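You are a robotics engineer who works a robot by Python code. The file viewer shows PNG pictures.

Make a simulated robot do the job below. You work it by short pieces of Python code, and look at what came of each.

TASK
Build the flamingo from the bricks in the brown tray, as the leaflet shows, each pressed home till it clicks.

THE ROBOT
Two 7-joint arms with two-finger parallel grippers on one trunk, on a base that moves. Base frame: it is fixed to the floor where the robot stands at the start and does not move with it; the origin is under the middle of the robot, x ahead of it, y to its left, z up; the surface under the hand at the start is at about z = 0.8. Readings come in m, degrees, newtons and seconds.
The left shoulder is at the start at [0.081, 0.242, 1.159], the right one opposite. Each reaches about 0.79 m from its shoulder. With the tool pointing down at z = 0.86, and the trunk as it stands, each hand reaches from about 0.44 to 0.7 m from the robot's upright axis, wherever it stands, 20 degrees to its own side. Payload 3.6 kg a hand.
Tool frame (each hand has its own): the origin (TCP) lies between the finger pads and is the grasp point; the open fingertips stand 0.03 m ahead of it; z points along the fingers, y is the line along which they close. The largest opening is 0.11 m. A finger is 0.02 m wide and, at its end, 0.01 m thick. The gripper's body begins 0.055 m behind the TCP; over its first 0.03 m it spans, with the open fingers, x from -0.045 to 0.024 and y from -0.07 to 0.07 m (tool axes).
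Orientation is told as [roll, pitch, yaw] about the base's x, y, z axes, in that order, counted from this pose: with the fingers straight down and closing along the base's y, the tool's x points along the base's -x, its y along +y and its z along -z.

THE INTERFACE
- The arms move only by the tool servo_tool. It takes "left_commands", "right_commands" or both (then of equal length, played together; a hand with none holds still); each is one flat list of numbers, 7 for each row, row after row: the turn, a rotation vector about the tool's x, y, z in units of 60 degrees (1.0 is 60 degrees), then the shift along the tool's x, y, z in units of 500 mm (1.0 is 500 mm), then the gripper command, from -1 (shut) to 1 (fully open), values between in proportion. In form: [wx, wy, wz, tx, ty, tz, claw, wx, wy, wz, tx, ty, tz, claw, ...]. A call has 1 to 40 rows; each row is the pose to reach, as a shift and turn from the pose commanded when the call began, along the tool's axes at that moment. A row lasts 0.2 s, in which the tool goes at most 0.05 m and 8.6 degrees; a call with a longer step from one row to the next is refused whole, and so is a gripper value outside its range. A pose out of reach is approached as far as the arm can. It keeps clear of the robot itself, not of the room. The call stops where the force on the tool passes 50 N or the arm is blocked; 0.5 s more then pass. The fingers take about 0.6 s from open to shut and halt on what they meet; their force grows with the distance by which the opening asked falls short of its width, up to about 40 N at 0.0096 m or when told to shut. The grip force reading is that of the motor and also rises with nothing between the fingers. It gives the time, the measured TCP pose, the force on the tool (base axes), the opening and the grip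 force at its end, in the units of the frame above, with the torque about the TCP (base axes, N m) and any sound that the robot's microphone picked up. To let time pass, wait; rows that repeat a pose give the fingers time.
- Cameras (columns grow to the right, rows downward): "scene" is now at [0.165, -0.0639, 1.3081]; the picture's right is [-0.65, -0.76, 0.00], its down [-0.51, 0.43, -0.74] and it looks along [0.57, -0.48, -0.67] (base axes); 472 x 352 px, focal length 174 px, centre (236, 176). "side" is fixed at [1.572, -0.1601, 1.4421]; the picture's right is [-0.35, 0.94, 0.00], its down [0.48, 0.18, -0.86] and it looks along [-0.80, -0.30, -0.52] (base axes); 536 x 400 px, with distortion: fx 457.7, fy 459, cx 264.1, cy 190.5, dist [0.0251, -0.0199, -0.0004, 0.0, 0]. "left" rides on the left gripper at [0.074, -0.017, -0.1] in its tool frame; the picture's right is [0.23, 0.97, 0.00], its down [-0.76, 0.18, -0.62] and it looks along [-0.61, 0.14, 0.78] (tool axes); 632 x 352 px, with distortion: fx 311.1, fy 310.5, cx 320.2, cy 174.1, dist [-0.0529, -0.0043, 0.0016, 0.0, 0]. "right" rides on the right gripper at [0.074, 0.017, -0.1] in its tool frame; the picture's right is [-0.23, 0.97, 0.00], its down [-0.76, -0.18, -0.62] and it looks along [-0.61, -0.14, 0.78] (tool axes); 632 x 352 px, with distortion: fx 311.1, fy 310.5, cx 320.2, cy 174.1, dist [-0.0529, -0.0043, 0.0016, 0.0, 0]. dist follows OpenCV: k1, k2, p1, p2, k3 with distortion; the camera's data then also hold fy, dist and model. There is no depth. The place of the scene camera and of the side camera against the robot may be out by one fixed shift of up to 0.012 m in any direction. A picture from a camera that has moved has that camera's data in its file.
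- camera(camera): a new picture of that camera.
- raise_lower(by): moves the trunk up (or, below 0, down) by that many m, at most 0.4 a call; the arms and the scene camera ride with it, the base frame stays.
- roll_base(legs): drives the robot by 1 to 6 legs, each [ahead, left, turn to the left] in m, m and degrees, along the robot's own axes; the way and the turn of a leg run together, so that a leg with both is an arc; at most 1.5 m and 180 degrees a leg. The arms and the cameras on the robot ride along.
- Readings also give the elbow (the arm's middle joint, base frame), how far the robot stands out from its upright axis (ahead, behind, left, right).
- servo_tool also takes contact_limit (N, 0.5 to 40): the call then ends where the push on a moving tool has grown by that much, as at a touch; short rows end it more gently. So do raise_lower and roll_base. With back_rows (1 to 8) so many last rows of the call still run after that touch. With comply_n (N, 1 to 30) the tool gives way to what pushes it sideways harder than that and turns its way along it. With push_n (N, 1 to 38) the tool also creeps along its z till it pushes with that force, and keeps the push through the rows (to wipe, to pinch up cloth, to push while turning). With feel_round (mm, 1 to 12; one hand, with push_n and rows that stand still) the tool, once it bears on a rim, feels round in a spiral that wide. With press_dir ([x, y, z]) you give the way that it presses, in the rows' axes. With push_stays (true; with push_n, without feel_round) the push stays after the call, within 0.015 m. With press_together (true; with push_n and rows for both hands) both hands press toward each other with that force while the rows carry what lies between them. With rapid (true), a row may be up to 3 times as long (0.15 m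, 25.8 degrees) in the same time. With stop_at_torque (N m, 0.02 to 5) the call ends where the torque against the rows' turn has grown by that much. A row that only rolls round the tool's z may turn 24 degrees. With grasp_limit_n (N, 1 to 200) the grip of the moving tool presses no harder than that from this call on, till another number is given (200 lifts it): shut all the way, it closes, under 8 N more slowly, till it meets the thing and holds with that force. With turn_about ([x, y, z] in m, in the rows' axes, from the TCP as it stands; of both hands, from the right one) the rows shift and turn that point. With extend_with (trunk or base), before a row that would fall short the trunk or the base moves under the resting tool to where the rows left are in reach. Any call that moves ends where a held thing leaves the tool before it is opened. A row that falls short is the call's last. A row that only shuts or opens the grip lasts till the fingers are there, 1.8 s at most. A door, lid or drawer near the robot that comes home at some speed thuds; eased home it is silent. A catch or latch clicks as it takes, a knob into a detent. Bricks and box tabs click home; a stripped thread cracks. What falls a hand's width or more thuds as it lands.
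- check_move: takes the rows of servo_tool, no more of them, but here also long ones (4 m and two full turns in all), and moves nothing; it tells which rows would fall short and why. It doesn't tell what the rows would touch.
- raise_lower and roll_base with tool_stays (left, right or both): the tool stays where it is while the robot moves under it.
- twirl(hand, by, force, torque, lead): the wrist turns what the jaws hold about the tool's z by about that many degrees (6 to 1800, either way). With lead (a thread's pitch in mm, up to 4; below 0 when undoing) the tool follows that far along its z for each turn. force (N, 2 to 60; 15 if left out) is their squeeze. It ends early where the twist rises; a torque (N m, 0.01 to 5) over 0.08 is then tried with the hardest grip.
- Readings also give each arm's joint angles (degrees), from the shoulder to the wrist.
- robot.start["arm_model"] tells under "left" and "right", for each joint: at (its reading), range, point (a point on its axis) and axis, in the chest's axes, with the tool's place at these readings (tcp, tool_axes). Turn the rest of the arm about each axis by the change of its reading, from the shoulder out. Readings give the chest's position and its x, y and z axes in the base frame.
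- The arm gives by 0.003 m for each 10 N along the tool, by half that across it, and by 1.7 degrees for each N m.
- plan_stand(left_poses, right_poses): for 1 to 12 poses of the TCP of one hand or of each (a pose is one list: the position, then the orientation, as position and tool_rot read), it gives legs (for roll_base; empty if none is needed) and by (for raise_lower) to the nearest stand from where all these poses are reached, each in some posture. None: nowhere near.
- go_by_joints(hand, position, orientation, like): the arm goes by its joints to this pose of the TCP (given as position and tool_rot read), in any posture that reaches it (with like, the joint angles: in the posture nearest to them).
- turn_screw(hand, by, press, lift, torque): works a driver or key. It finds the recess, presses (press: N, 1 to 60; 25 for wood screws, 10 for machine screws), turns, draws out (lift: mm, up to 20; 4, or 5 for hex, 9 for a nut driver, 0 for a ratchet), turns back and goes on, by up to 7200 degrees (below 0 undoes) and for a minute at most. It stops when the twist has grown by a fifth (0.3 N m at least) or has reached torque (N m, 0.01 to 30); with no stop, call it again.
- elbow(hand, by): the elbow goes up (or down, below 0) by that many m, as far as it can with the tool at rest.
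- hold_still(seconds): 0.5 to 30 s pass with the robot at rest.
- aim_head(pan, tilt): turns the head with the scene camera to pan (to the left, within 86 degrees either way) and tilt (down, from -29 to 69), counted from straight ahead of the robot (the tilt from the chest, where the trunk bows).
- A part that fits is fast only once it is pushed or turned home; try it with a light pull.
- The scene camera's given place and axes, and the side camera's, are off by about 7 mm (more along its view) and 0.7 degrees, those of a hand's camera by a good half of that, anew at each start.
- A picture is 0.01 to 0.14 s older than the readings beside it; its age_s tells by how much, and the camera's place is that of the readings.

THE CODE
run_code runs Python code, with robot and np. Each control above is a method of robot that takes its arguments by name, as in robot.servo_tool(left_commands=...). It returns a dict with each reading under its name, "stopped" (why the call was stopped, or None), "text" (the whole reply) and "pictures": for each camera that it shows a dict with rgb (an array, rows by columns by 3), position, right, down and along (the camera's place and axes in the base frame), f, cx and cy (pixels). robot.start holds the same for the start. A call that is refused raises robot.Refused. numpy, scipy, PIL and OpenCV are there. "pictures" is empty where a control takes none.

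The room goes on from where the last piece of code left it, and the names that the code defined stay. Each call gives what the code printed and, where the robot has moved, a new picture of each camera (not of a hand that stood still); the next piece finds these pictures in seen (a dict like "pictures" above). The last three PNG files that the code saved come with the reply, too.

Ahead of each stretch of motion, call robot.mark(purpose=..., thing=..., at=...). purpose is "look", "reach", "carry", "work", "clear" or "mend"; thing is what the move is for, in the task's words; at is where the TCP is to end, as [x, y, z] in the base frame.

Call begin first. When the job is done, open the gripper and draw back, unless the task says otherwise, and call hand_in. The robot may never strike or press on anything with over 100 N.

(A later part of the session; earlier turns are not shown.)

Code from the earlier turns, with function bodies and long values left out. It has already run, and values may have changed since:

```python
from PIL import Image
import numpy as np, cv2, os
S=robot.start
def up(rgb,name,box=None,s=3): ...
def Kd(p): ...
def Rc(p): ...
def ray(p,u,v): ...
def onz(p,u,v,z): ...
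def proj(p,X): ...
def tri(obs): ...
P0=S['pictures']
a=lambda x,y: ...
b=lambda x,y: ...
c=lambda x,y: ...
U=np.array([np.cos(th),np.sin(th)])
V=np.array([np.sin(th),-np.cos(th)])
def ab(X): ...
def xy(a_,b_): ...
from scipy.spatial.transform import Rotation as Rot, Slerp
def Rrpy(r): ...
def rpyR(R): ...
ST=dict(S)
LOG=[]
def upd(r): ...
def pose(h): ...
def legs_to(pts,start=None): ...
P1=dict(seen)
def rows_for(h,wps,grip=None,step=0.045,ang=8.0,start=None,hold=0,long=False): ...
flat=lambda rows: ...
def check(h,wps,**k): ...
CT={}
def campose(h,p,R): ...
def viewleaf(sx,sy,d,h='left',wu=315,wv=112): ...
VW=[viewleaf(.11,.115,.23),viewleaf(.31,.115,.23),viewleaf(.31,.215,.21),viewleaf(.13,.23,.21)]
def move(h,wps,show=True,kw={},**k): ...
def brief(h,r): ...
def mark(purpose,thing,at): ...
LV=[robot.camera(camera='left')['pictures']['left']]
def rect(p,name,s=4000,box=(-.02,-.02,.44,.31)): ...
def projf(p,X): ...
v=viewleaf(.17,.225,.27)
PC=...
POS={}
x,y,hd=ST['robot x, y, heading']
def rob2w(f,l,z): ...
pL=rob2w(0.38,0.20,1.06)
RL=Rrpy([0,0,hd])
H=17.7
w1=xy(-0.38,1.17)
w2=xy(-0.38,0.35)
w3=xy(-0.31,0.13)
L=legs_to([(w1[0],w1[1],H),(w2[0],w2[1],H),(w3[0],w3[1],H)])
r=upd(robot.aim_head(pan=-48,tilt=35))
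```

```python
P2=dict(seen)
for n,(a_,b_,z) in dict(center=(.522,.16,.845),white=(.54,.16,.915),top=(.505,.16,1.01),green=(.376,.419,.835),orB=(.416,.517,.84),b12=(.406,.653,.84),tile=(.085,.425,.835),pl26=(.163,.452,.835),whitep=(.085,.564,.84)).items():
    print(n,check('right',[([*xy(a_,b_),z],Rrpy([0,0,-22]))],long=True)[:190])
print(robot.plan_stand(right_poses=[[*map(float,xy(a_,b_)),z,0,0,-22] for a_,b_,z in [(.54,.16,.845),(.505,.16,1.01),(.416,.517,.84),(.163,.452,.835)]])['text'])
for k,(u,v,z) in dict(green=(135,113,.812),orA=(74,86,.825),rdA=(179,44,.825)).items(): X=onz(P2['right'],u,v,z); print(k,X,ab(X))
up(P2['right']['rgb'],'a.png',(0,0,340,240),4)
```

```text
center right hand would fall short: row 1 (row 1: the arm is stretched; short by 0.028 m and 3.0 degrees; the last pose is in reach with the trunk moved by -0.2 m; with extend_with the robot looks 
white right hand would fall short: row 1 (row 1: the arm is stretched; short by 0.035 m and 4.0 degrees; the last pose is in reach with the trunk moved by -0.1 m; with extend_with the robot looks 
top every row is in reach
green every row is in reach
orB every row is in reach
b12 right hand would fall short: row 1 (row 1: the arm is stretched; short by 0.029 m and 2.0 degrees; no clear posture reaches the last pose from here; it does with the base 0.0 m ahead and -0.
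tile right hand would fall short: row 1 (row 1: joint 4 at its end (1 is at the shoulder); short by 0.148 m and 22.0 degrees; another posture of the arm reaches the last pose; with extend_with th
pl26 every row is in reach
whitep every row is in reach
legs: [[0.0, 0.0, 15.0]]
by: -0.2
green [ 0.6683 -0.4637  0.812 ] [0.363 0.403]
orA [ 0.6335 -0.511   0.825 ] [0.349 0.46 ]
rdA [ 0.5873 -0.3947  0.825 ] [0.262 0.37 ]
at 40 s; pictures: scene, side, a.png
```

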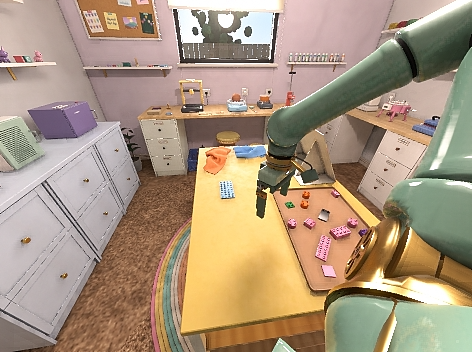

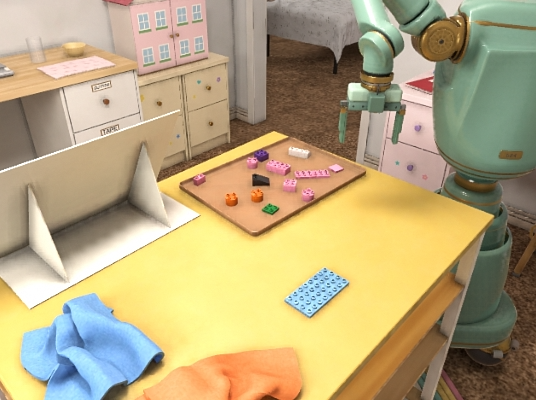

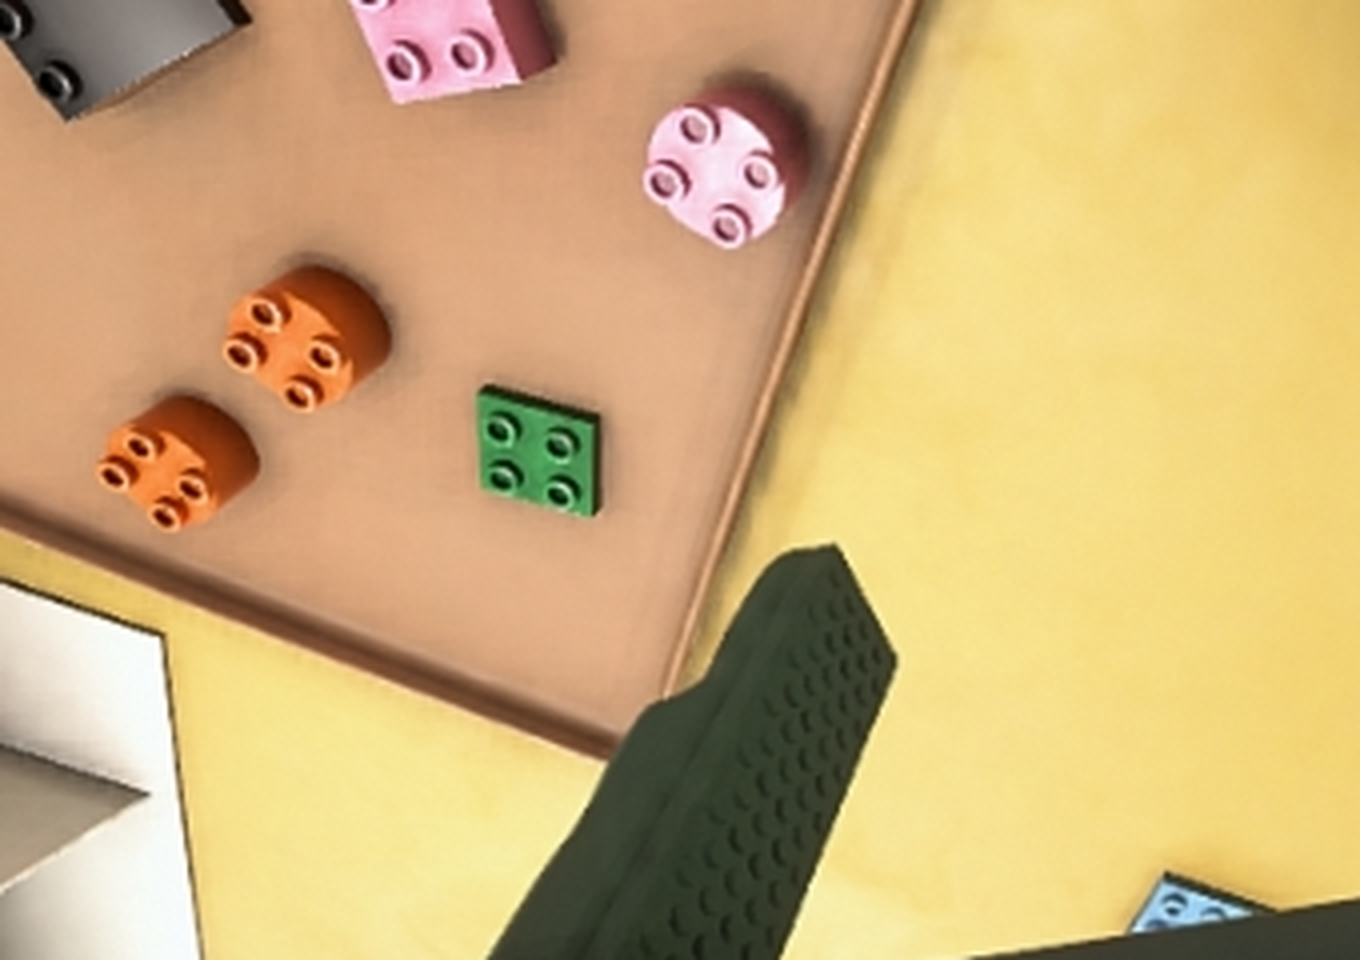

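```python
mark('reach','green plate',pose('right')[0])
r=upd(robot.raise_lower(by=-0.2,tool_stays='right')); print(r['text'])
for n,(a_,b_,z) in dict(center=(.522,.16,.845),center2=(.56,.16,.845),center3=(.59,.16,.845),white=(.54,.16,.915),top=(.505,.16,1.01),top2=(.54,.16,1.01),green=(.376,.419,.835),orB=(.416,.517,.84),b12=(.406,.653,.84),tile=(.085,.425,.835),pl26=(.163,.452,.835),whitep=(.085,.564,.84)).items():
    print(n,check('right',[([*xy(a_,b_),z],Rrpy([0,0,-22]))],long=True)[:190])
```

```text
t: 42.3
left_position: [0.4498, 0.3348, 0.955]
left_tool_rot: [-0.2, 0.3, 18.0]
left_ft_force: [0.4, 0.3, 0.0]
left_wrist_torque: [0.01, -0.02, -0.01]
left_grip_width: 0.11
left_grip_force: 0.1
left_joint angles: [139.7, 51.2, -104.8, 134.6, -99.0, 102.6, -132.1]
left_elbow: [0.3083, 0.5624, 1.1594]
right_position: [0.5748, -0.268, 1.0147]
right_tool_rot: [-0.1, -0.1, 17.4]
right_ft_force: [0.7, 0.7, -0.1]
right_wrist_torque: [-0.01, 0.0, 0.03]
right_grip_width: 0.11
right_grip_force: 0.1
right_joint angles: [40.4, 144.3, -26.0, 129.9, 158.5, -80.3, 29.0]
right_elbow: [0.3287, -0.3759, 1.286]
right hand out of reach, approached as far as the arm can: row 1
trunk travel left (down, up): [-0.166, 0.597]
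robot x, y, heading: [0.1514, 0.0278, 17.5]
stands out: [0.438, 0.315, 0.552, 0.486]
chest position: [0.2389, 0.0696, 1.0574]
chest axes: [[0.9165, 0.2843, -0.2814], [-0.3005, 0.9537, -0.0152], [0.264, 0.0985, 0.9595]]
head pan, tilt: [-48.0, 34.9]
center every row is in reach
center2 right hand would fall short: row 1 (row 1: joint 1, 5 at its end (1 is at the shoulder); short by 0.017 m and 2.0 degrees; the last pose is in reach with the trunk moved by -0.05 m; with ext
center3 right hand would fall short: row 1 (row 1: joint 1, 5 at its end (1 is at the shoulder); short by 0.048 m and 4.0 degrees; the last pose is in reach with the trunk moved by -0.15 m; with ext
white every row is in reach
top every row is in reach
top2 right hand would fall short: row 1 (row 1: joint 2, 5 at its end (1 is at the shoulder); short by 0.015 m and 2.0 degrees; no clear posture reaches the last pose from here; it does with the 
green every row is in reach
orB every row is in reach
b12 right hand would fall short: row 1 (row 1: the arm is stretched; short by 0.006 m and 0.0 degrees; no clear posture reaches the last pose from here; it does with the base -0.071 m ahead and 
tile right hand would fall short: row 1 (row 1: joint 4 at its end (1 is at the shoulder); short by 0.181 m and 26.0 degrees; the last pose is in reach with the trunk moved by 0.1 m; with extend_
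pl26 every row is in reach
whitep right hand would fall short: row 1 (row 1: joint 2 at its end (1 is at the shoulder); short by 0.145 m and 16.0 degrees; another posture of the arm reaches the last pose; with extend_with th
at 42 s; pictures: scene, left, side
```

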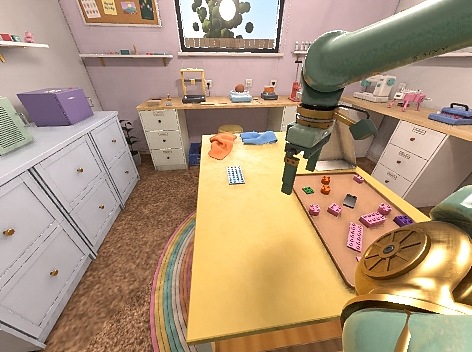

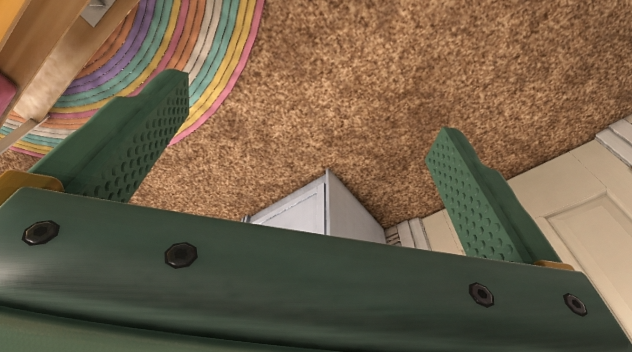

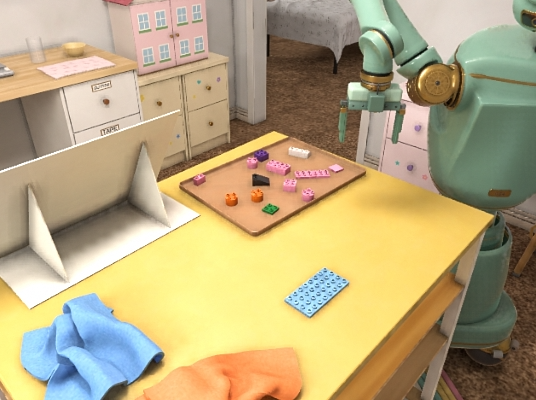

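```python
from scipy.optimize import least_squares
AM=S['arm_model']
def chest(): return np.array(ST['chest position']),np.array(ST['chest axes']).T
def rotm(ax,t):
    x,y,z=ax; c,s=np.cos(t),np.sin(t); C=1-c
    return np.array([[c+x*x*C,x*y*C-z*s,x*z*C+y*s],[y*x*C+z*s,c+y*y*C,y*z*C-x*s],[z*x*C-y*s,z*y*C+x*s,c+z*z*C]])
MM={h:dict(at=np.array(AM[h]['at']),pt=np.array(AM[h]['point']),ax=np.array(AM[h]['axis'])/np.linalg.norm(AM[h]['axis'],axis=1)[:,None],tcp=np.array(AM[h]['tcp']),T=np.array(AM[h]['tool_axes']).T,rg=np.array(AM[h]['range'])) for h in AM}
def fk(h,q,ch=None,full=False):
    m=MM[h]; c,Rch=ch if ch is not None else chest()
    R=Rch.copy(); t=c.copy(); pts=[];axs=[]
    for i in range(7):
        pts.append(R@m['pt'][i]+t); axs.append(R@m['ax'][i])
        Ri=rotm(m['ax'][i],np.radians(q[i]-m['at'][i])); t=t+R@(m['pt'][i]-Ri@m['pt'][i]); R=R@Ri
    if full: return R@m['tcp']+t,R@m['T'],np.array(pts),np.array(axs)
    return R@m['tcp']+t,R@m['T']
p,R=fk('right',ST['right_joint angles']); print(p,rpyR(R))
def ik(h,p,R,q0,ch=None,it=60,cen=0.3):
    m=MM[h]; q=np.array(q0,float); lo,hi=m['rg'].T; mid=(lo+hi)/2; half=(hi-lo)/2
    for k in range(it):
        pp,RR,pts,axs=fk(h,q,ch,True)
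        e=np.r_[p-pp,0.3*Rot.from_matrix(R@RR.T).as_rotvec()]
        J=np.r_[np.cross(axs,pp-pts).T,0.3*axs.T]
        Ji=J.T@np.linalg.inv(J@J.T+1e-4*np.eye(6))
        g=-((q-mid)/half)**5
        dq=Ji@e+(cen if k<it-8 else 0)*(np.eye(7)-Ji@J)@g
        n=np.abs(dq).max()
        if n>0.25: dq*=0.25/n
        q=np.clip(q+np.degrees(dq),lo,hi)
    return q,np.linalg.norm(e),np.minimum(q-lo,hi-q)
c1,Rch1=chest()
def chest_at(dz,dhead=0,shift=(0,0)):
    x,y,hd=ST['robot x, y, heading']; f=np.array([np.cos(np.radians(hd)),np.sin(np.radians(hd)),0])
    c=c1+np.array([0,0,dz])-f*dz*0.40; R=rotm(Rch1[:,1],-dz/0.107*np.radians(7.0))@Rch1
    Z=rotm([0,0,1],np.radians(dhead)); o=np.array([x,y,0])
    return o+Z@(c-o)+np.array([*(shift[0]*U+shift[1]*V),0]),Z@R
rng=np.random.default_rng(0)
def branches(p,R,ch,n=25):
    out=[]
    for i in range(n):
        q,e,mg=ik('right',p,R,rng.uniform(*MM['right']['rg'].T),ch,it=90)
        if e<1e-3 and not any(np.abs(q-o[0]).max()<25 for o in out): out.append((q,mg.min(),fk('right',q,ch,True)[2][3]))
    return sorted(out,key=lambda o:-o[1])
ch=chest_at(-0.08)
for n,(a_,b_,z) in dict(center=(.522,.15,.845),top=(.505,.15,1.01),green=(.365,.41,.835),pl26=(.163,.44,.835),whitep=(.085,.55,.84)).items():
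    print(n)
    for q,mg,el in branches(np.array([*xy(a_,b_),z]),Rrpy([0,0,-22]),ch): print('  ',q.round(0),round(mg),ab(el),el[2].round(2))
```

```text
[ 0.574  -0.2681  1.0154] [-0.143  -0.1184 17.3351]
center
   [ 111.   54.  -73.   47.  124. -127.   77.] 37 [0.266 0.275] 0.98
   [ 119.    9.   91.   47.  -58. -115.   21.] 32 [0.239 0.095] 1.01
   [ -50.  127.   62.   47.  142. -108.   65.] 16 [0.261 0.275] 1.03
   [-35. 143.   5.  47. -49.  87. 171.] 1 [0.248 0.223] 1.09
   [ 119.   55.  -91.   47. -130.  119.  172.] 0 [0.265 0.278] 1.0
top
   [137.  17.  91.  26.  19. 139. 120.] 24 [0.233 0.149] 1.1
   [ 138.   17.   96.   26.  -61. -137.   46.] 24 [0.232 0.151] 1.1
   [ 143.   41. -118.   26. -128.  140.  148.] 24 [0.244 0.225] 1.1
   [ 137.   42.  -90.   26.  147. -152.   86.] 12 [0.25  0.224] 1.08
   [ -40.  138.   76.   26.  153. -146.   80.] 9 [0.247 0.225] 1.09
   [-31. 144.  29.  26. -92. 129. 151.] 3 [0.236 0.217] 1.12
green
   [ 123.   19.   89.   94.  -68. -105.  -40.] 42 [0.253 0.143] 1.04
   [124.  19.  89.  94.  46. 105.  74.] 42 [0.253 0.143] 1.04
   [  78.  113.  -63.   94.  135. -103.   56.] 29 [0.091 0.501] 1.04
   [ -41.   71.   81.   94.  135. -137.   77.] 25 [0.103 0.501] 0.94
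   [ -44.   71.   83.   94. -147.  136.  154.] 17 [0.102 0.502] 0.95
   [  1. 146. -58.  94. -12.  55. 139.] 1 [0.158 0.308] 1.2
pl26
   [ 125.   23.   81.  131.  -71. -102.  -83.] 13 [0.256 0.167] 1.04
   [126.  23.  81. 131.  46. 100.  35.] 13 [0.255 0.167] 1.05
   [ -57.   35.   99.  131. -138.  138.  153.] 9 [-0.096  0.532] 0.94
   [ -62.   34.   99.  131.  143. -131.   72.] 4 [-0.102  0.533] 0.95
whitep
   [ 126.   50.   75.  120.  -66. -108.  -97.] 24 [0.252 0.314] 1.03
   [129.  50.  74. 120.  45. 105.  16.] 24 [0.251 0.313] 1.04
   [ -29.  136. -112.  120.   44.   84.   30.] 11 [0.223 0.311] 1.12
   [ -64.   17.  102.  120.  141. -131.   43.] 2 [-0.192  0.502] 0.96
at 42 s; pictures: none, as the robot has not moved
```

```python
PIT=0.016
def z2p(pts,box,s): return [(box[0]+(x+.5)/s-.5,box[1]+(y+.5)/s-.5) for x,y in pts]
def fitsq(p,pts,z):
    W=np.array([onz(p,u,v,z) for u,v in pts]); c=W.mean(0); d=W-c
    ang=np.degrees(np.angle(np.sum((d[:,0]+1j*d[:,1])**4)*np.exp(-1j*np.pi)))/4
    return c,ang,np.linalg.norm(d,axis=1).mean()*2**.5
p=P2['right']
for n,pts,z in [('green',[(501,429),(561,442),(504,478),(561,493)],.813),('orA',[(264,314),(324,356),(240,353),(299,394)],.826),('orB',[(137,446),(192,488),(114,474),(165,515)],.826),('rdA',[(696,128),(759,174),(664,183),(729,226)],.826)]:
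    print(n,fitsq(p,z2p(pts,(0,0),4),z))
print(P2['right']['position'])
```

```text
green (array([ 0.6702, -0.4665,  0.813 ]), np.float64(-13.569895886523149), np.float64(0.015944203879466837))
orA (array([ 0.6357, -0.5154,  0.826 ]), np.float64(-44.0326666734485), np.float64(0.015582916243423967))
orB (array([ 0.6746, -0.5691,  0.826 ]), np.float64(37.90326477749242), np.float64(0.015408244701638736))
rdA (array([ 0.5873, -0.3956,  0.826 ]), np.float64(-36.46854747233787), np.float64(0.015680946855020632))
[ 0.499  -0.2729  1.1137]
at 42 s; pictures: none, as the robot has not moved
```

```python
def G(w): return float(np.clip(w/0.11*2-1,-1,1))
PICS=[]
def snap(tag=''):
    r=robot.camera(camera='right'); p=dict(r['pictures']['right']); 
    if 'right_position' in r: upd(r)
    p['tcp'],p['Rt']=pose('right'); p['tag']=tag; p['w']=ST['right_grip_width']; PICS.append(p); return p
p=dict(P2['right']); p['tcp']=np.array([0.576,-0.2653,1.0155]); p['Rt']=Rrpy([-0.1,0,17.4]); p['tag']='arrive'; p['w']=.11; PICS.append(p)
wp=[([0.670,-0.466,0.905],Rrpy([0,0,-13.6]),G(0.06))]
print(check('right',wp))
mark('reach','green plate',[0.670,-0.466,0.836])
r=move('right',wp,step=0.035,ang=6); print(r['right_joint angles'])
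r=upd(robot.raise_lower(by=-0.09,tool_stays='right')); print(r['text'])
p=snap('green hover'); print(len(PICS)-1,robot.camera(camera='right').keys())
up(p['rgb'],'a.png',None,2.5)
```

```text
every row is in reach
t 45.0 stop None pos [0.6704, -0.4654, 0.902] rot [-0.1, 0.4, -13.5] F [-0.6, 0.2, -0.3] T [-0.03, 0.0, -0.02] w 0.0597 gf 0.0
  >> right joints allow a turn about the tool's z of: [160.0, -230.0]
[40.9, 114.3, -45.1, 91.0, 139.0, -86.8, 39.3]
t: 47.1
left_position: [0.4521, 0.337, 0.8631]
left_tool_rot: [-0.3, 0.9, 18.1]
left_ft_force: [0.3, -0.5, -0.4]
left_wrist_torque: [-0.02, 0.0, -0.01]
left_grip_width: 0.11
left_grip_force: 0.2
left_joint angles: [128.2, 53.7, -80.1, 142.0, -107.4, 119.5, -129.7]
left_elbow: [0.3582, 0.5903, 1.0114]
right_position: [0.6699, -0.4657, 0.9025]
right_tool_rot: [-0.1, 0.1, -13.6]
right_ft_force: [-0.2, 0.1, 0.1]
right_wrist_torque: [0.03, 0.01, 0.02]
right_grip_width: 0.0597
right_grip_force: 0.0
right_joint angles: [50.9, 128.2, -45.2, 92.3, 152.8, -94.7, 35.0]
right_elbow: [0.4033, -0.4185, 1.1225]
trunk travel left (down, up): [-0.076, 0.687]
robot x, y, heading: [0.1514, 0.0278, 17.5]
stands out: [0.445, 0.315, 0.558, 0.684]
chest position: [0.2821, 0.0822, 0.9658]
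chest axes: [[0.8746, 0.2692, -0.4034], [-0.3005, 0.9537, -0.0151], [0.3806, 0.1344, 0.9149]]
head pan, tilt: [-48.0, 34.9]
1 dict_keys(['stopped', 'text', 'taken', 'pictures'])
at 47 s; pictures: scene, right, left, side, a.png
```

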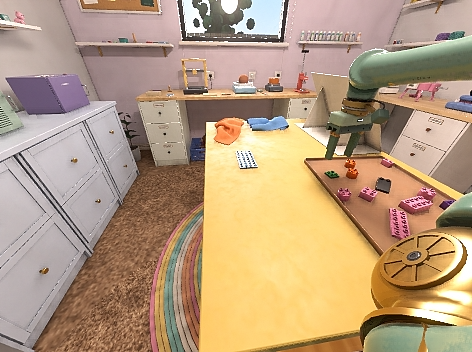

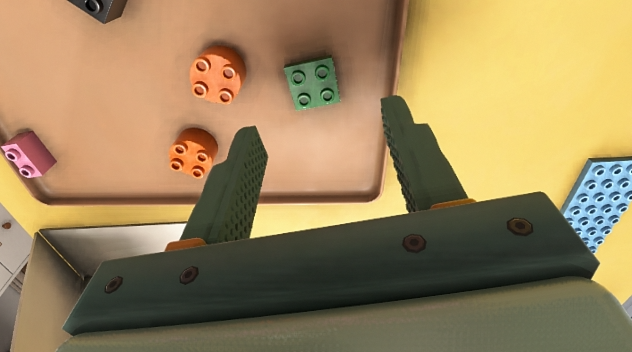

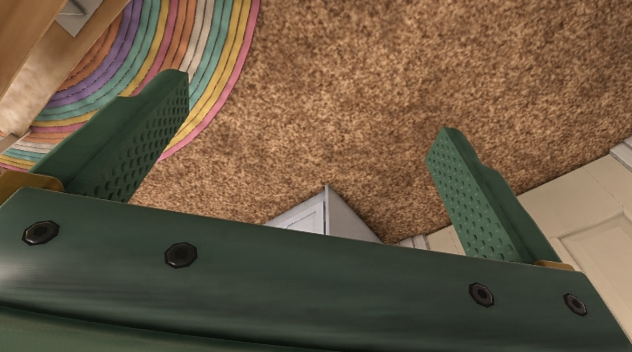

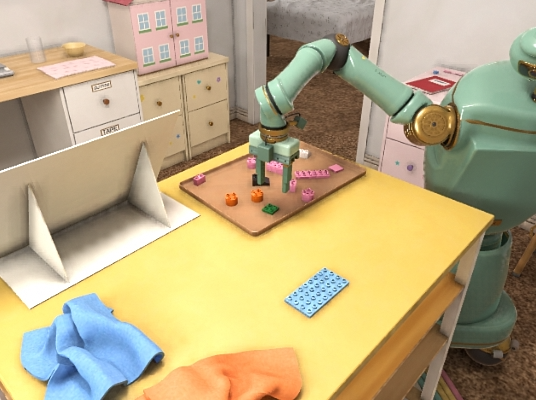

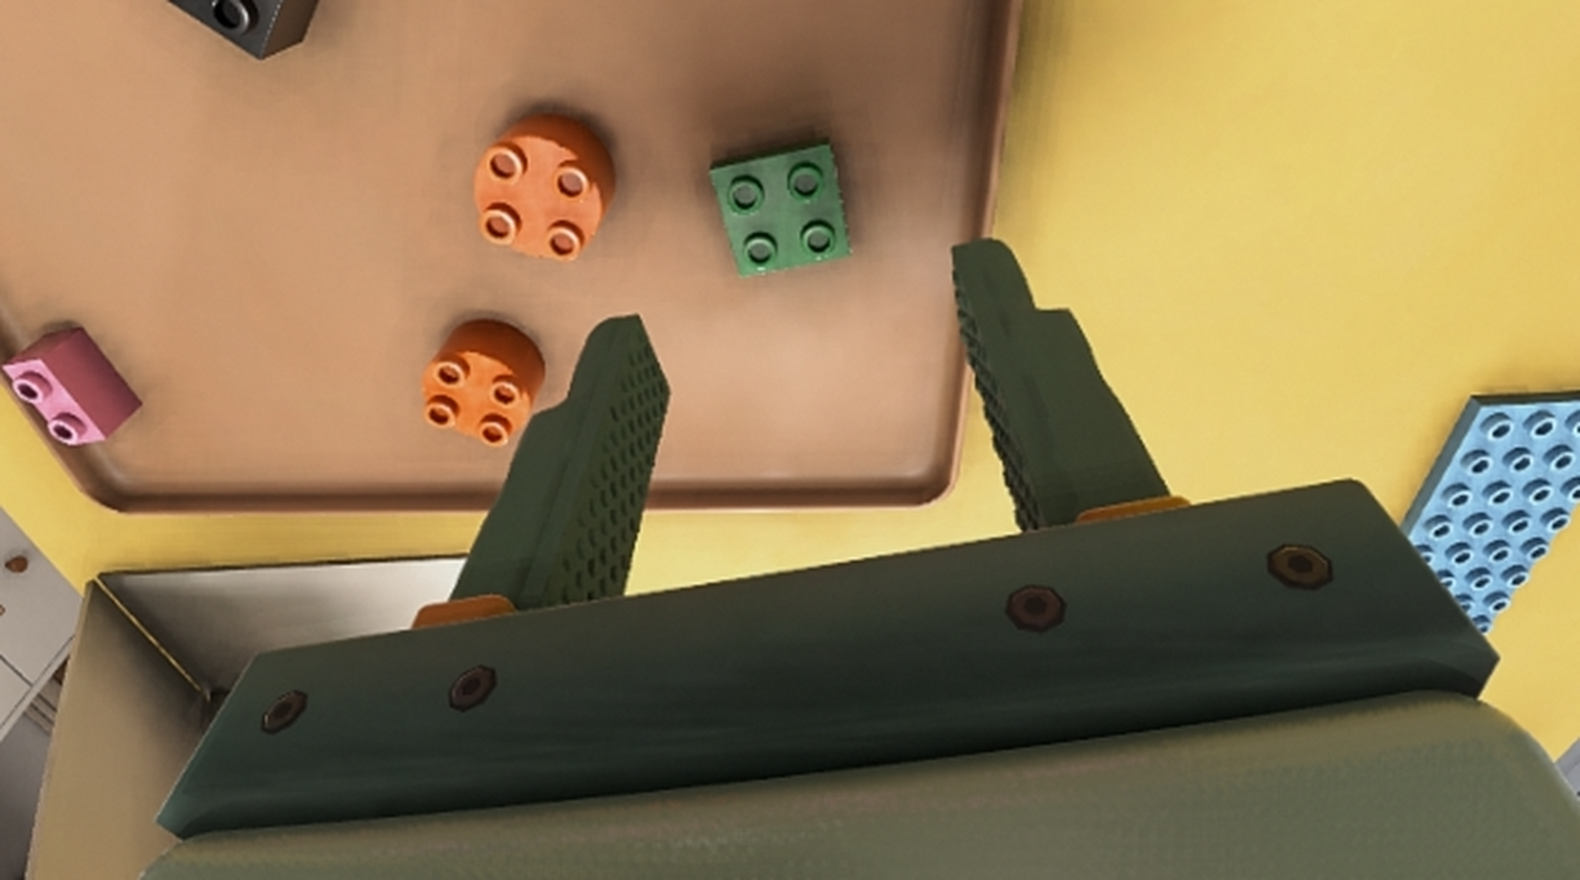

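```python
import time
DIM=dict(hb=0.0192,hp=0.0064,rs=0.0048,ri=0.0032,hs=0.0034,gap=0.0002,lip=0.0034)
def part(kind):
    nx,ny,ht,form={'green':(2,2,'hp','box'),'tile':(2,2,'hp','tile'),'round':(2,2,'hb','round'),'pl26':(6,2,'hp','box'),'b24':(4,2,'hb','box'),'b22':(2,2,'hb','box'),'b12':(1,2,'hb','box'),'base':(8,4,'hp','box'),'white':(2,4,'hb','slope-'),'black':(3,2,'hb','slope+')}[kind]
    H=DIM[ht]; hx,hy=nx*PIT/2-DIM['gap'],ny*PIT/2-DIM['gap']
    st=[((i-(nx-1)/2)*PIT,(j-(ny-1)/2)*PIT) for i in range(nx) for j in range(ny)]
    pl=[((0,0,1),H),((0,0,-1),0),((1,0,0),hx),((-1,0,0),hx),((0,1,0),hy),((0,-1,0),hy)]
    if form=='tile': st=[]
    if form[:5]=='slope':
        s=1 if form[5]=='+' else -1; x0=-s*(nx*PIT/2-PIT)
        st=[q for q in st if (q[0]-x0)*s<0]
        n=np.array([s*(H-DIM['lip']),0,abs(s*hx-x0)]); n/=np.linalg.norm(n); pl.append((tuple(n),n@[x0,0,H]))
    return dict(H=H,hx=hx,hy=hy,st=st,pl=pl,round=form=='round')
SS=3
_K,_d=Kd(P0['right'])
_uu,_vv=np.meshgrid((np.arange(632*SS)+.5)/SS-.5,(np.arange(352*SS)+.5)/SS-.5)
_x=cv2.undistortPoints(np.c_[_uu.ravel(),_vv.ravel()].reshape(-1,1,2),_K,_d)[:,0]
RAYS=np.c_[_x,np.ones(len(_x))].reshape(352*SS,632*SS,3).astype(np.float32)
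def pj(cam,X):
    Y=(np.atleast_2d(X)-cam[0])@cam[1]; x=Y[:,0]/Y[:,2]; y=Y[:,1]/Y[:,2]; r2=x*x+y*y; d=_d; k=1+d[0]*r2+d[1]*r2*r2
    return np.c_[_K[0,0]*(x*k+2*d[2]*x*y)+_K[0,2],_K[1,1]*(y*k+d[2]*(r2+2*y*y))+_K[1,2]]
def unpj(cam,u,v):
    x=cv2.undistortPoints(np.array([[[u,v]]],float),_K,_d)[0,0]; return cam[1]@np.array([x[0],x[1],1])
def hitz(cam,u,v,z):
    r=unpj(cam,u,v); return cam[0]+r*(z-cam[0][2])/r[2]
def Rz(a): return rotm([0,0,1],np.radians(a))
def bbox(cam,kind,t,R,m=5):
    g=part(kind); c=np.array([[sx*g['hx'],sy*g['hy'],z] for sx in(-1,1) for sy in(-1,1) for z in(0,g['H']+DIM['hs'])])
    uv=pj(cam,c@R.T+t); lo=np.floor(uv.min(0)-m).astype(int); hi=np.ceil(uv.max(0)+m).astype(int)
    return max(lo[0],0),max(lo[1],0),min(hi[0],632),min(hi[1],352)
def cyl(o,D,cx,cy,r):
    ox,oy=o[0]-cx,o[1]-cy; A=D[...,0]**2+D[...,1]**2; B=ox*D[...,0]+oy*D[...,1]; Q=B*B-A*(ox*ox+oy*oy-r*r)
    s=np.sqrt(np.maximum(Q,0)); return np.where(Q>0,(-B-s)/A,9),np.where(Q>0,(-B+s)/A,-9)
def cast(cam,kind,t,R,roi):
    """labels: 0 bg,1 top,2 bottom,3-6 sides,7 slope,8 round wall,9 stud wall,10 ring,11 inner wall,12 inner floor"""
    g=part(kind); x0,y0,x1,y1=roi
    D=RAYS[y0*SS:y1*SS,x0*SS:x1*SS]@(R.T@cam[1]).T.astype(np.float32); o=(R.T@(cam[0]-t)).astype(np.float32)
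    tin=np.zeros(D.shape[:2],np.float32); tout=tin+9; lab=np.zeros(D.shape[:2],np.int8); az=tin.copy()
    for i,(n,dd) in enumerate(g['pl'][:2] if g['round'] else g['pl']):
        n=np.array(n,np.float32); den=D@n; tt=(np.float32(dd)-o@n)/np.where(np.abs(den)<1e-9,1e-9,den)
        m=(den<0)&(tt>tin); tin=np.where(m,tt,tin); lab[m]=i+1; tout=np.where(den>0,np.minimum(tout,tt),tout)
    if g['round']:
        a,b_=cyl(o,D,0,0,g['hx']); m=a>tin; tin=np.where(m,a,tin); lab[m]=8; tout=np.minimum(tout,b_)
        az=np.arctan2(o[1]+tin*D[...,1],o[0]+tin*D[...,0])
    miss=tin>=tout; lab[miss]=0; tin[miss]=9
    H=g['H']; Ht=H+DIM['hs']
    for sx,sy in g['st']:
        c=np.array([[sx+a*.0052,sy+b_*.0052,z] for a in(-1,1) for b_ in(-1,1) for z in(H,Ht)])
        uv=(pj(cam,c@R.T+t)-[x0,y0]+.5)*SS; lo=np.maximum(uv.min(0).astype(int)-1,0); hi=np.maximum(uv.max(0).astype(int)+2,0)
        sl=np.s_[lo[1]:hi[1],lo[0]:hi[0]]; d=D[sl]
        if d.size==0: continue
        a,b_=cyl(o,d,sx,sy,DIM['rs']); tt=(Ht-o[2])/d[...,2]; tb=(H-o[2])/d[...,2]
        te=np.maximum(a,tt); hit=(te<np.minimum(b_,tb))&(te<tin[sl])
        ai,bi=cyl(o,d,sx,sy,DIM['ri']); inner=(tt>ai)&(tt<bi)
        l=np.where(a>tt,9,np.where(inner,np.where(bi<tb,11,12),10)); ta=np.where(l==11,bi,te)
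        lab[sl][hit]=l[hit]; az[sl][hit]=np.arctan2(o[1]+ta*d[...,1]-sy,o[0]+ta*d[...,0]-sx)[hit]; tin[sl][hit]=te[hit]
    return lab,az,tin
def down(a,sig):
    a=cv2.resize(a.astype(np.float32),(a.shape[1]//SS,a.shape[0]//SS),interpolation=cv2.INTER_AREA)
    return cv2.GaussianBlur(a,(0,0),sig)
def feats(lab,az,sig=0.55):
    F=[];h,w=lab.shape[0]//SS,lab.shape[1]//SS; X,Y=np.meshgrid(np.linspace(-1,1,w),np.linspace(-1,1,h))
    for k in range(13):
        m=lab==k
        if not m.any(): continue
        f=down(m,sig); F.append(f)
        if k in(0,1,3,4,5,6,7,10): F+=[f*X,f*Y]
        if k in(0,1): F+=[f*X*X,f*X*Y,f*Y*Y]
        if k in(8,9,11):
            for fn in (np.cos(az),np.sin(az),np.cos(2*az),np.sin(2*az)): F.append(down(m*fn,sig))
    return np.stack(F,-1)
def synth(img,lab,az,mask,hp=2.5):
    F=feats(lab,az); 
    A=F[mask].astype(float); y=img[mask]
    co=np.linalg.solve(A.T@A+1e-3*np.eye(A.shape[1]),A.T@y); out=F@co
    res=((img-out)*mask[...,None]).astype(np.float32)
    if hp: res=res-cv2.GaussianBlur(res,(0,0),hp)/np.maximum(cv2.GaussianBlur(mask.astype(np.float32),(0,0),hp),1e-3)[...,None]
    return res[mask].ravel(),out
def outline(im,cam,kind,t,R,roi,s,col=(0,255,255)):
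    g=part(kind); H=g['H']; tt=np.linspace(0,2*np.pi,40); Ls=[]
    for sx,sy in g['st']: Ls.append(np.c_[sx+DIM['rs']*np.cos(tt),sy+DIM['rs']*np.sin(tt),0*tt+H+DIM['hs']])
    hx,hy=g['hx'],g['hy']
    if g['round']: Ls+=[np.c_[hx*np.cos(tt),hx*np.sin(tt),0*tt+z] for z in(0,H)]
    else:
        zt=lambda x: H if len(g['pl'])==6 else min(H,(g['pl'][6][1]-g['pl'][6][0][0]*x)/g['pl'][6][0][2])
        xs=np.linspace(-hx,hx,25)
        Ls.append(np.array([[x,-hy,zt(x)] for x in xs]+[[x,hy,zt(x)] for x in xs[::-1]]+[[-hx,-hy,zt(-hx)]]))
        Ls.append(np.array([[x,-hy,0] for x in xs]+[[x,hy,0] for x in xs[::-1]]+[[-hx,-hy,0]]))
    for Lk in Ls:
        uv=(pj(cam,Lk@R.T+t)-roi[:2]+.5)*s-.5
        cv2.polylines(im,[np.round(uv*16).astype(np.int32)],False,col,1,cv2.LINE_AA,4)
def zoom(p,roi,s): return np.array(Image.fromarray(p['rgb']).crop(roi).resize(((roi[2]-roi[0])*s,(roi[3]-roi[1])*s),Image.LANCZOS))
def fit(p,cam,kind,t,R,free='xyzw',mask=None,dims=(),it=8,roi=None,margin=4,verbose=False,grow=3):
    """free: x y z shifts, a b w turns (frame axes)"""
    t=np.array(t,float); R=np.array(R); roi=roi or bbox(cam,kind,t,R,margin+3)
    img=p['rgb'][roi[1]:roi[3],roi[0]:roi[2]].astype(float); Hh=part(kind)['H']
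    def app(t,R,d):
        dd=dict(zip(list(free)+list(dims),d)); dR=Rot.from_rotvec(np.array([dd.get(k,0) for k in 'abw'])/0.02).as_matrix()
        top=t+R[:,2]*Hh+np.array([dd.get(k,0) for k in 'xyz']); R2=dR@R
        return top-R2[:,2]*Hh,R2,{k:DIM[k]+dd[k] for k in dims}
    def ev(d,m):
        t2,R2,nd=app(t,R,d); old=dict(DIM); DIM.update(nd)
        lab,az,_=cast(cam,kind,t2,R2,roi); DIM.update(old); return synth(img,lab,az,m)
    n=len(free)+len(dims)
    for k in range(it):
        lab,az,_=cast(cam,kind,t,R,roi)
        m=cv2.dilate((down(lab>0,.5)>.3).astype(np.uint8),cv2.getStructuringElement(cv2.MORPH_ELLIPSE,(2*grow+1,2*grow+1)))>0
        if mask is not None: m&=mask[roi[1]:roi[3],roi[0]:roi[2]]
        r0,out=ev(np.zeros(n),m); hh=2e-4
        J=np.array([(ev(hh*e,m)[0]-ev(-hh*e,m)[0])/(2*hh) for e in np.eye(n)]).T
        w=1/(1+(r0/(2.5*r0.std()))**2); d=-np.linalg.solve((J.T*w)@J+1e3*np.eye(n),(J.T*w)@r0)
        best=min([1,2,3.5],key=lambda s_:np.sum(w*ev(d*s_,m)[0]**2)); d=d*best
        t,R,nd=app(t,R,d); DIM.update(nd)
        if verbose: print(k,r0.std().round(2),(d*1000).round(2))
        if np.abs(d).max()<2e-5: break
    return dict(t=t,R=R,yaw=np.degrees(np.arctan2(R[1,0],R[0,0])),rms=r0.std(),roi=roi,out=out,m=m,kind=kind,cam=cam,p=p)
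def show(fs,name='a.png',s=6):
    ims=[]
    for f in fs:
        a=zoom(f['p'],f['roi'],s); b_=a.copy(); outline(b_,f['cam'],f['kind'],f['t'],f['R'],np.array(f['roi']),s)
        c=cv2.resize((np.clip(f['out'],0,255)*f['m'][...,None]).astype(np.uint8),a.shape[1::-1],interpolation=cv2.INTER_LANCZOS4)
        ims.append(np.concatenate([a,b_,c],1))
    W=max(i.shape[1] for i in ims); Image.fromarray(np.concatenate([np.pad(i,((0,4),(0,W-i.shape[1]),(0,0))) for i in ims],0)).save(name)
CT['right']=(np.mean([q['Rt'].T@(q['position']-q['tcp']) for q in PICS],0),Rot.from_matrix([q['Rt'].T@Rc(q) for q in PICS]).mean().as_matrix())
for q in PICS: print(q['Rt'].T@(q['position']-q['tcp']),Rot.from_matrix(CT['right'][1].T@q['Rt'].T@Rc(q)).as_rotvec(degrees=True))
p=PICS[1]; cam=(p['position'],Rc(p)); fs=[]
for n,kind,pts,z in [('green','green',[(744,193),(805,180),(759,249),(818,238)],.813),('orA','round',[(505,162),(572,180),(499,224),(564,241)],.826),('orB','round',[(448,372),(505,391),(438,412),(492,430)],.826)]:
    c,ang,sp=fitsq(p,z2p(pts,(0,0),2.5),z); print(n,c,ang,sp)
    t0=time.time(); f=fit(p,cam,kind,c-[0,0,part(kind)['H']+DIM['hs']],Rz(ang)); print(f['t'],f['yaw'],f['rms'],time.time()-t0); fs.append(f)
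show(fs)
```

```text
[ 0.0757  0.0156 -0.0982] [-0.0743 -0.011  -0.0339]
[ 0.0731  0.0179 -0.099 ] [0.0743 0.011  0.0339]
green [ 0.6703 -0.4705  0.813 ] -14.710403831277011 0.015577280080674489
[ 0.6727 -0.4717  0.7994] -14.689316483910478 8.918381 1.1280417442321777
orA [ 0.6364 -0.5178  0.826 ] -43.889490091873085 0.015601256503259147
[ 0.6378 -0.5215  0.7979] -44.17525841788607 10.314961 1.3728737831115723
orB [ 0.6743 -0.5708  0.826 ] 37.57443210509027 0.015449220390636759
[ 0.6769 -0.5747  0.7992] 37.18663341837849 10.146002 1.2537915706634521
at 47 s; pictures: a.png
```

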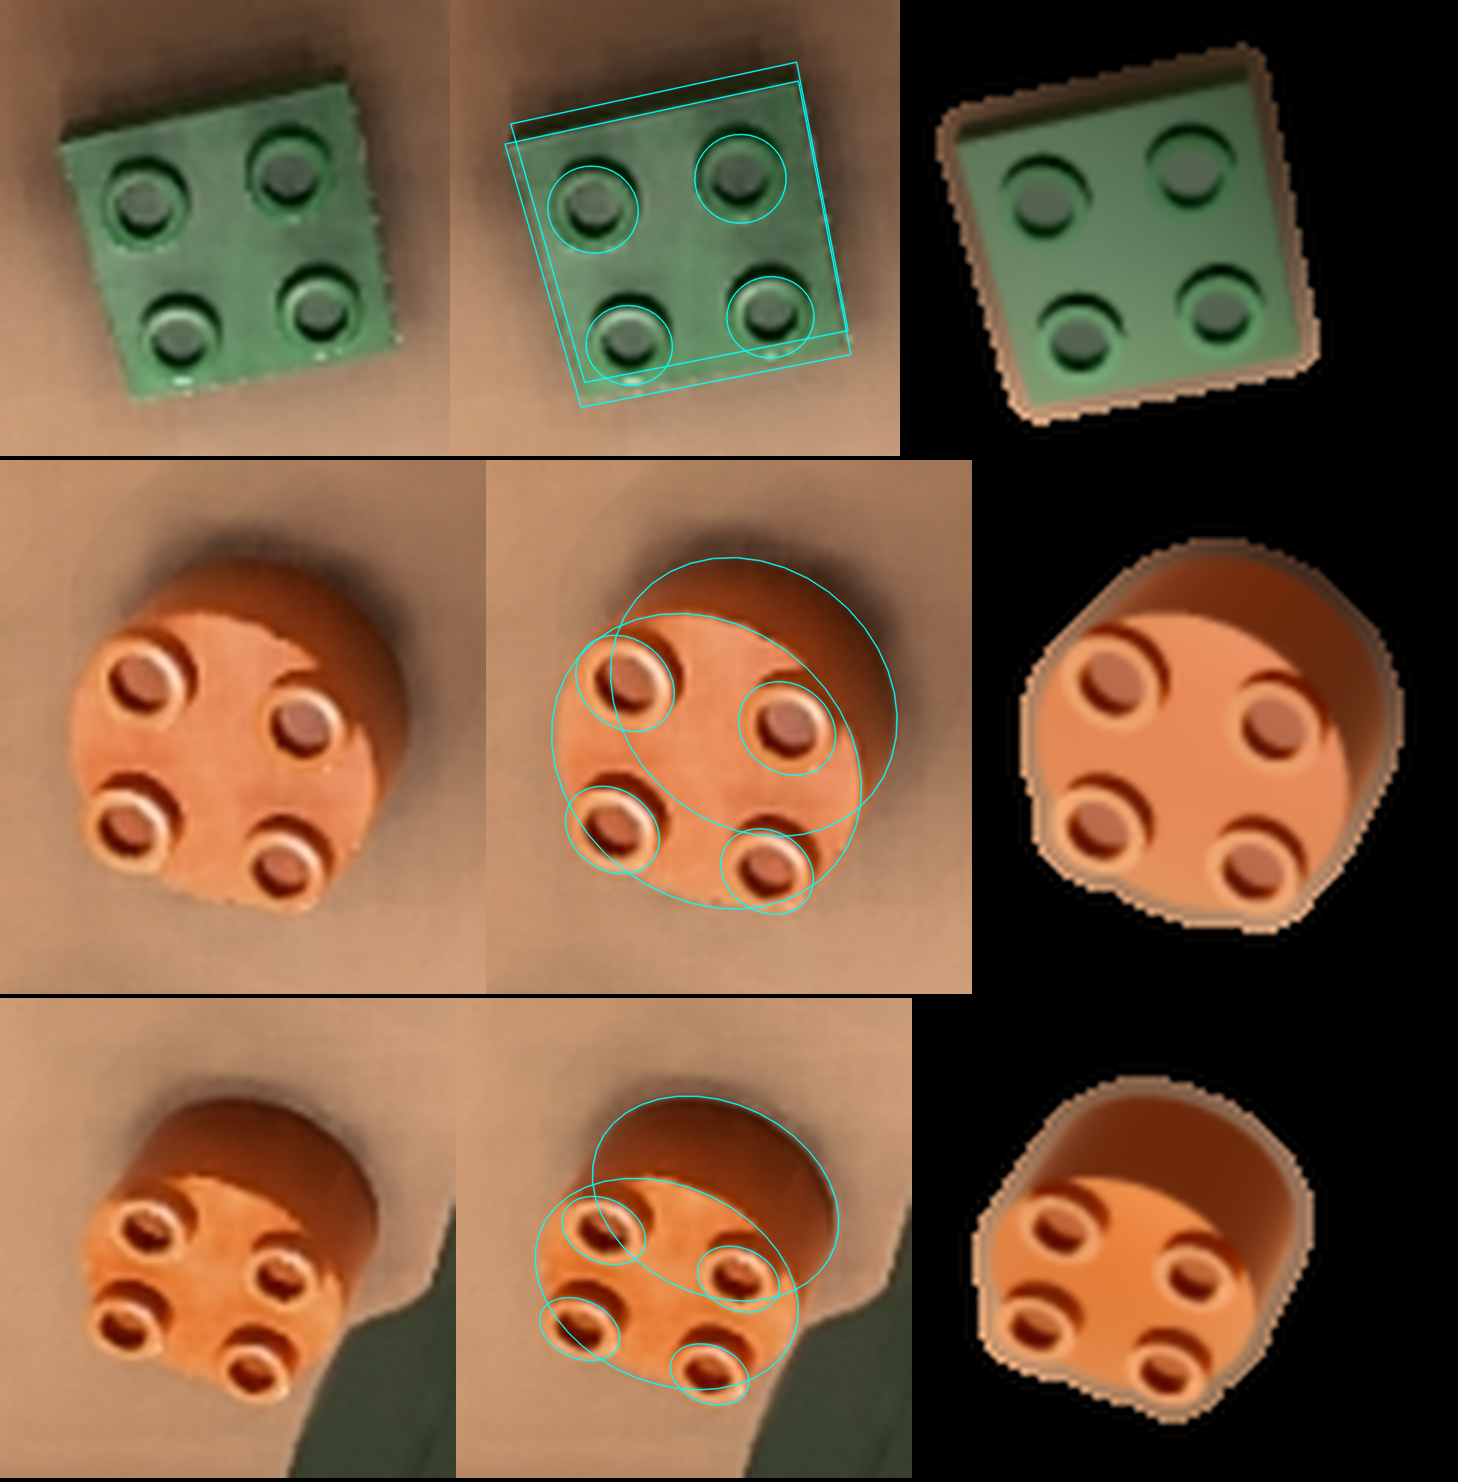

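```python
for l in LOG: print(l['t'],l.get('left_position'),l.get('left_tool_rot'),l.get('right_position'),l.get('right_tool_rot'))
def tcp_from_cam(h,p):
    n=np.array([0.074,-0.017 if h=='left' else 0.017,-0.1]); R=Rc(p)@CT[h][1].T
    return p['position']-R@n,rpyR(R)
for p in [P0['left'],P1['left']]+LV+[P2['left'],seen['left']]: print('L',*tcp_from_cam('left',p))
for p in [P0['right'],P1['right'],P2['right'],PICS[1],seen['right']]: print('R',*tcp_from_cam('right',p))
print([w[0] for w in VW])
D0=dict(DIM)
for f in fs:
    for pp in (PICS[1],):
        DIM.update(D0)
        g=fit(pp,f['cam'],f['kind'],f['t'],f['R'],dims=('rs','ri','hs','gap','hp' if f['kind']=='green' else 'hb'),it=10)
        print(g['t'],g['yaw'],g['rms'],{k:round(v*1000,2) for k,v in DIM.items()})
DIM.update(D0)
```

```text
12.1 [0.6739, -1.1078, 1.0604] [0.1, -0.2, 22.7] [0.7324, -1.4856, 1.0158] [0.1, 0.0, 22.9]
13.7 [0.6736, -1.1074, 1.0603] [0.2, -0.1, 22.7] [0.7323, -1.4831, 1.0145] [0.2, 0.0, 22.8]
16.6 [0.7882, -0.824, 1.0433] [5.6, -23.5, 53.7] [0.7324, -1.4831, 1.0144] [0.1, 0.0, 22.8]
19.0 [0.9652, -0.894, 1.0443] [5.4, -23.5, 54.0] [0.9114, -1.5551, 1.0153] [0.2, 0.0, 22.9]
20.3 [0.9759, -0.9347, 0.9555] [5.5, -23.7, 53.4] [0.9112, -1.5537, 1.0147] [0.2, 0.0, 22.9]
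21.8 [0.8128, -0.9236, 0.9769] [5.8, -23.8, 53.4] [0.9112, -1.5536, 1.0146] [0.2, -0.1, 23.0]
24.3 [0.7305, -0.9648, 1.0626] [-0.4, 0.2, 23.3] [0.9113, -1.5537, 1.0146] [0.2, 0.0, 23.0]
38.4 [0.4521, 0.338, 1.0626] [-0.2, 0.4, 17.9] [0.576, -0.2653, 1.0155] [-0.1, 0.0, 17.4]
40.1 [0.4527, 0.3355, 1.0628] [-0.2, 0.4, 17.9] [0.5754, -0.2681, 1.0139] [-0.1, 0.0, 17.4]
42.3 [0.4498, 0.3348, 0.955] [-0.2, 0.3, 18.0] [0.5748, -0.268, 1.0147] [-0.1, -0.1, 17.4]
45.0 [0.4532, 0.3359, 0.9537] [-0.2, 0.4, 17.8] [0.6704, -0.4654, 0.902] [-0.1, 0.4, -13.5]
47.1 [0.4521, 0.337, 0.8631] [-0.3, 0.9, 18.1] [0.6699, -0.4657, 0.9025] [-0.1, 0.1, -13.6]
L [ 0.4113 -0.0395  1.0579] [-0.1  0.   0.1]
L [ 0.673  -1.1083  1.0598] [-0.043  -0.059  22.8986]
L [ 0.7875 -0.8237  1.0436] [  5.43   -23.4537  53.9521]
L [ 0.9658 -0.8937  1.0443] [  5.2163 -23.421   54.2338]
L [ 0.9758 -0.9348  0.9576] [  5.4462 -23.5189  53.6854]
L [ 0.8133 -0.9239  0.9768] [  5.5618 -23.8535  53.6319]
L [0.4521 0.3358 1.0638] [-0.2992  0.3155 18.127 ]
L [0.4536 0.3369 0.8633] [-0.3533  0.8532 18.2084]
R [ 0.3205 -0.4094  1.0153] [-0.1813 -0.117   0.0395]
R [ 0.7337 -1.4845  1.0153] [ 0.064  -0.1371 22.8618]
R [ 0.5749 -0.2672  1.0138] [-0.1459 -0.0656 17.4198]
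R [ 0.6709 -0.465   0.9014] [ -0.0542   0.1656 -13.6197]
R [ 0.6709 -0.465   0.9014] [ -0.0542   0.1656 -13.6197]
[array([ 0.7881, -0.8257,  1.0473]), array([ 0.9731, -0.9016,  1.0473]), array([ 0.9621, -0.9294,  0.9457]), array([ 0.7929, -0.8674,  0.9324])]
[ 0.6731 -0.4719  0.7971] -14.557723311789347 7.732737 {'hb': 19.2, 'hp': np.float64(7.22), 'rs': np.float64(4.61), 'ri': np.float64(3.09), 'hs': np.float64(3.99), 'gap': np.float64(0.33), 'lip': 3.4}
[ 0.638  -0.5218  0.8029] -44.20213755545753 8.689313 {'hb': np.float64(12.98), 'hp': 6.4, 'rs': np.float64(4.68), 'ri': np.float64(3.07), 'hs': np.float64(3.91), 'gap': np.float64(0.3), 'lip': 3.4}
[ 0.6769 -0.5749  0.7991] 37.25020915860699 9.241906 {'hb': np.float64(18.77), 'hp': 6.4, 'rs': np.float64(4.64), 'ri': np.float64(3.13), 'hs': np.float64(3.9), 'gap': np.float64(0.32), 'lip': 3.4}
at 47 s; pictures: none, as the robot has not moved
```

```python
DIM.update(rs=.00465,ri=.0031,hs=.0039,gap=.0003)
def grid(p,roi,s,step=10,gam=1):
    im=zoom(p,roi,s)
    if gam!=1: im=(255*(im/255.)**gam).astype(np.uint8)
    im=np.ascontiguousarray(im)
    for u in range(-(-roi[0]//step)*step,roi[2],step):
        X=int((u-roi[0]+.5)*s); cv2.line(im,(X,0),(X,10),(255,255,255),1); cv2.putText(im,str(u),(X+2,22),0,.4,(255,255,255),1)
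    for v in range(-(-roi[1]//step)*step,roi[3],step):
        Y=int((v-roi[1]+.5)*s); cv2.line(im,(0,Y),(10,Y),(255,255,255),1); cv2.putText(im,str(v),(12,Y+4),0,.4,(255,255,255),1)
    return im
A=np.concatenate([grid(PICS[0],(180,125,240,185),10,gam=.6),grid(PICS[0],(420,75,480,135),10,gam=.6)],1)
B=np.concatenate([grid(PICS[1],(220,115,280,175),10,gam=.6),grid(PICS[1],(365,85,425,145),10,gam=.6)],1)
Image.fromarray(np.concatenate([A,B],0)).save('a.png')
cn=(np.array([0.074,0.017,-0.1]),CT['right'][1])
for w in (.11,.0597):
    print(w,pj(cn,[[.01,-w/2,.03],[-.01,-w/2,.03],[.01,w/2,.03],[-.01,w/2,.03]]))
```

```text
0.11 [[206.1259 135.022 ]
 [222.9181 166.7165]
 [436.846   86.1918]
 [437.1486 124.9324]]
0.0597 [[254.4344 124.4126]
 [268.1549 157.7331]
 [380.1231  97.7605]
 [384.7949 134.9639]]
at 47 s; pictures: a.png
```

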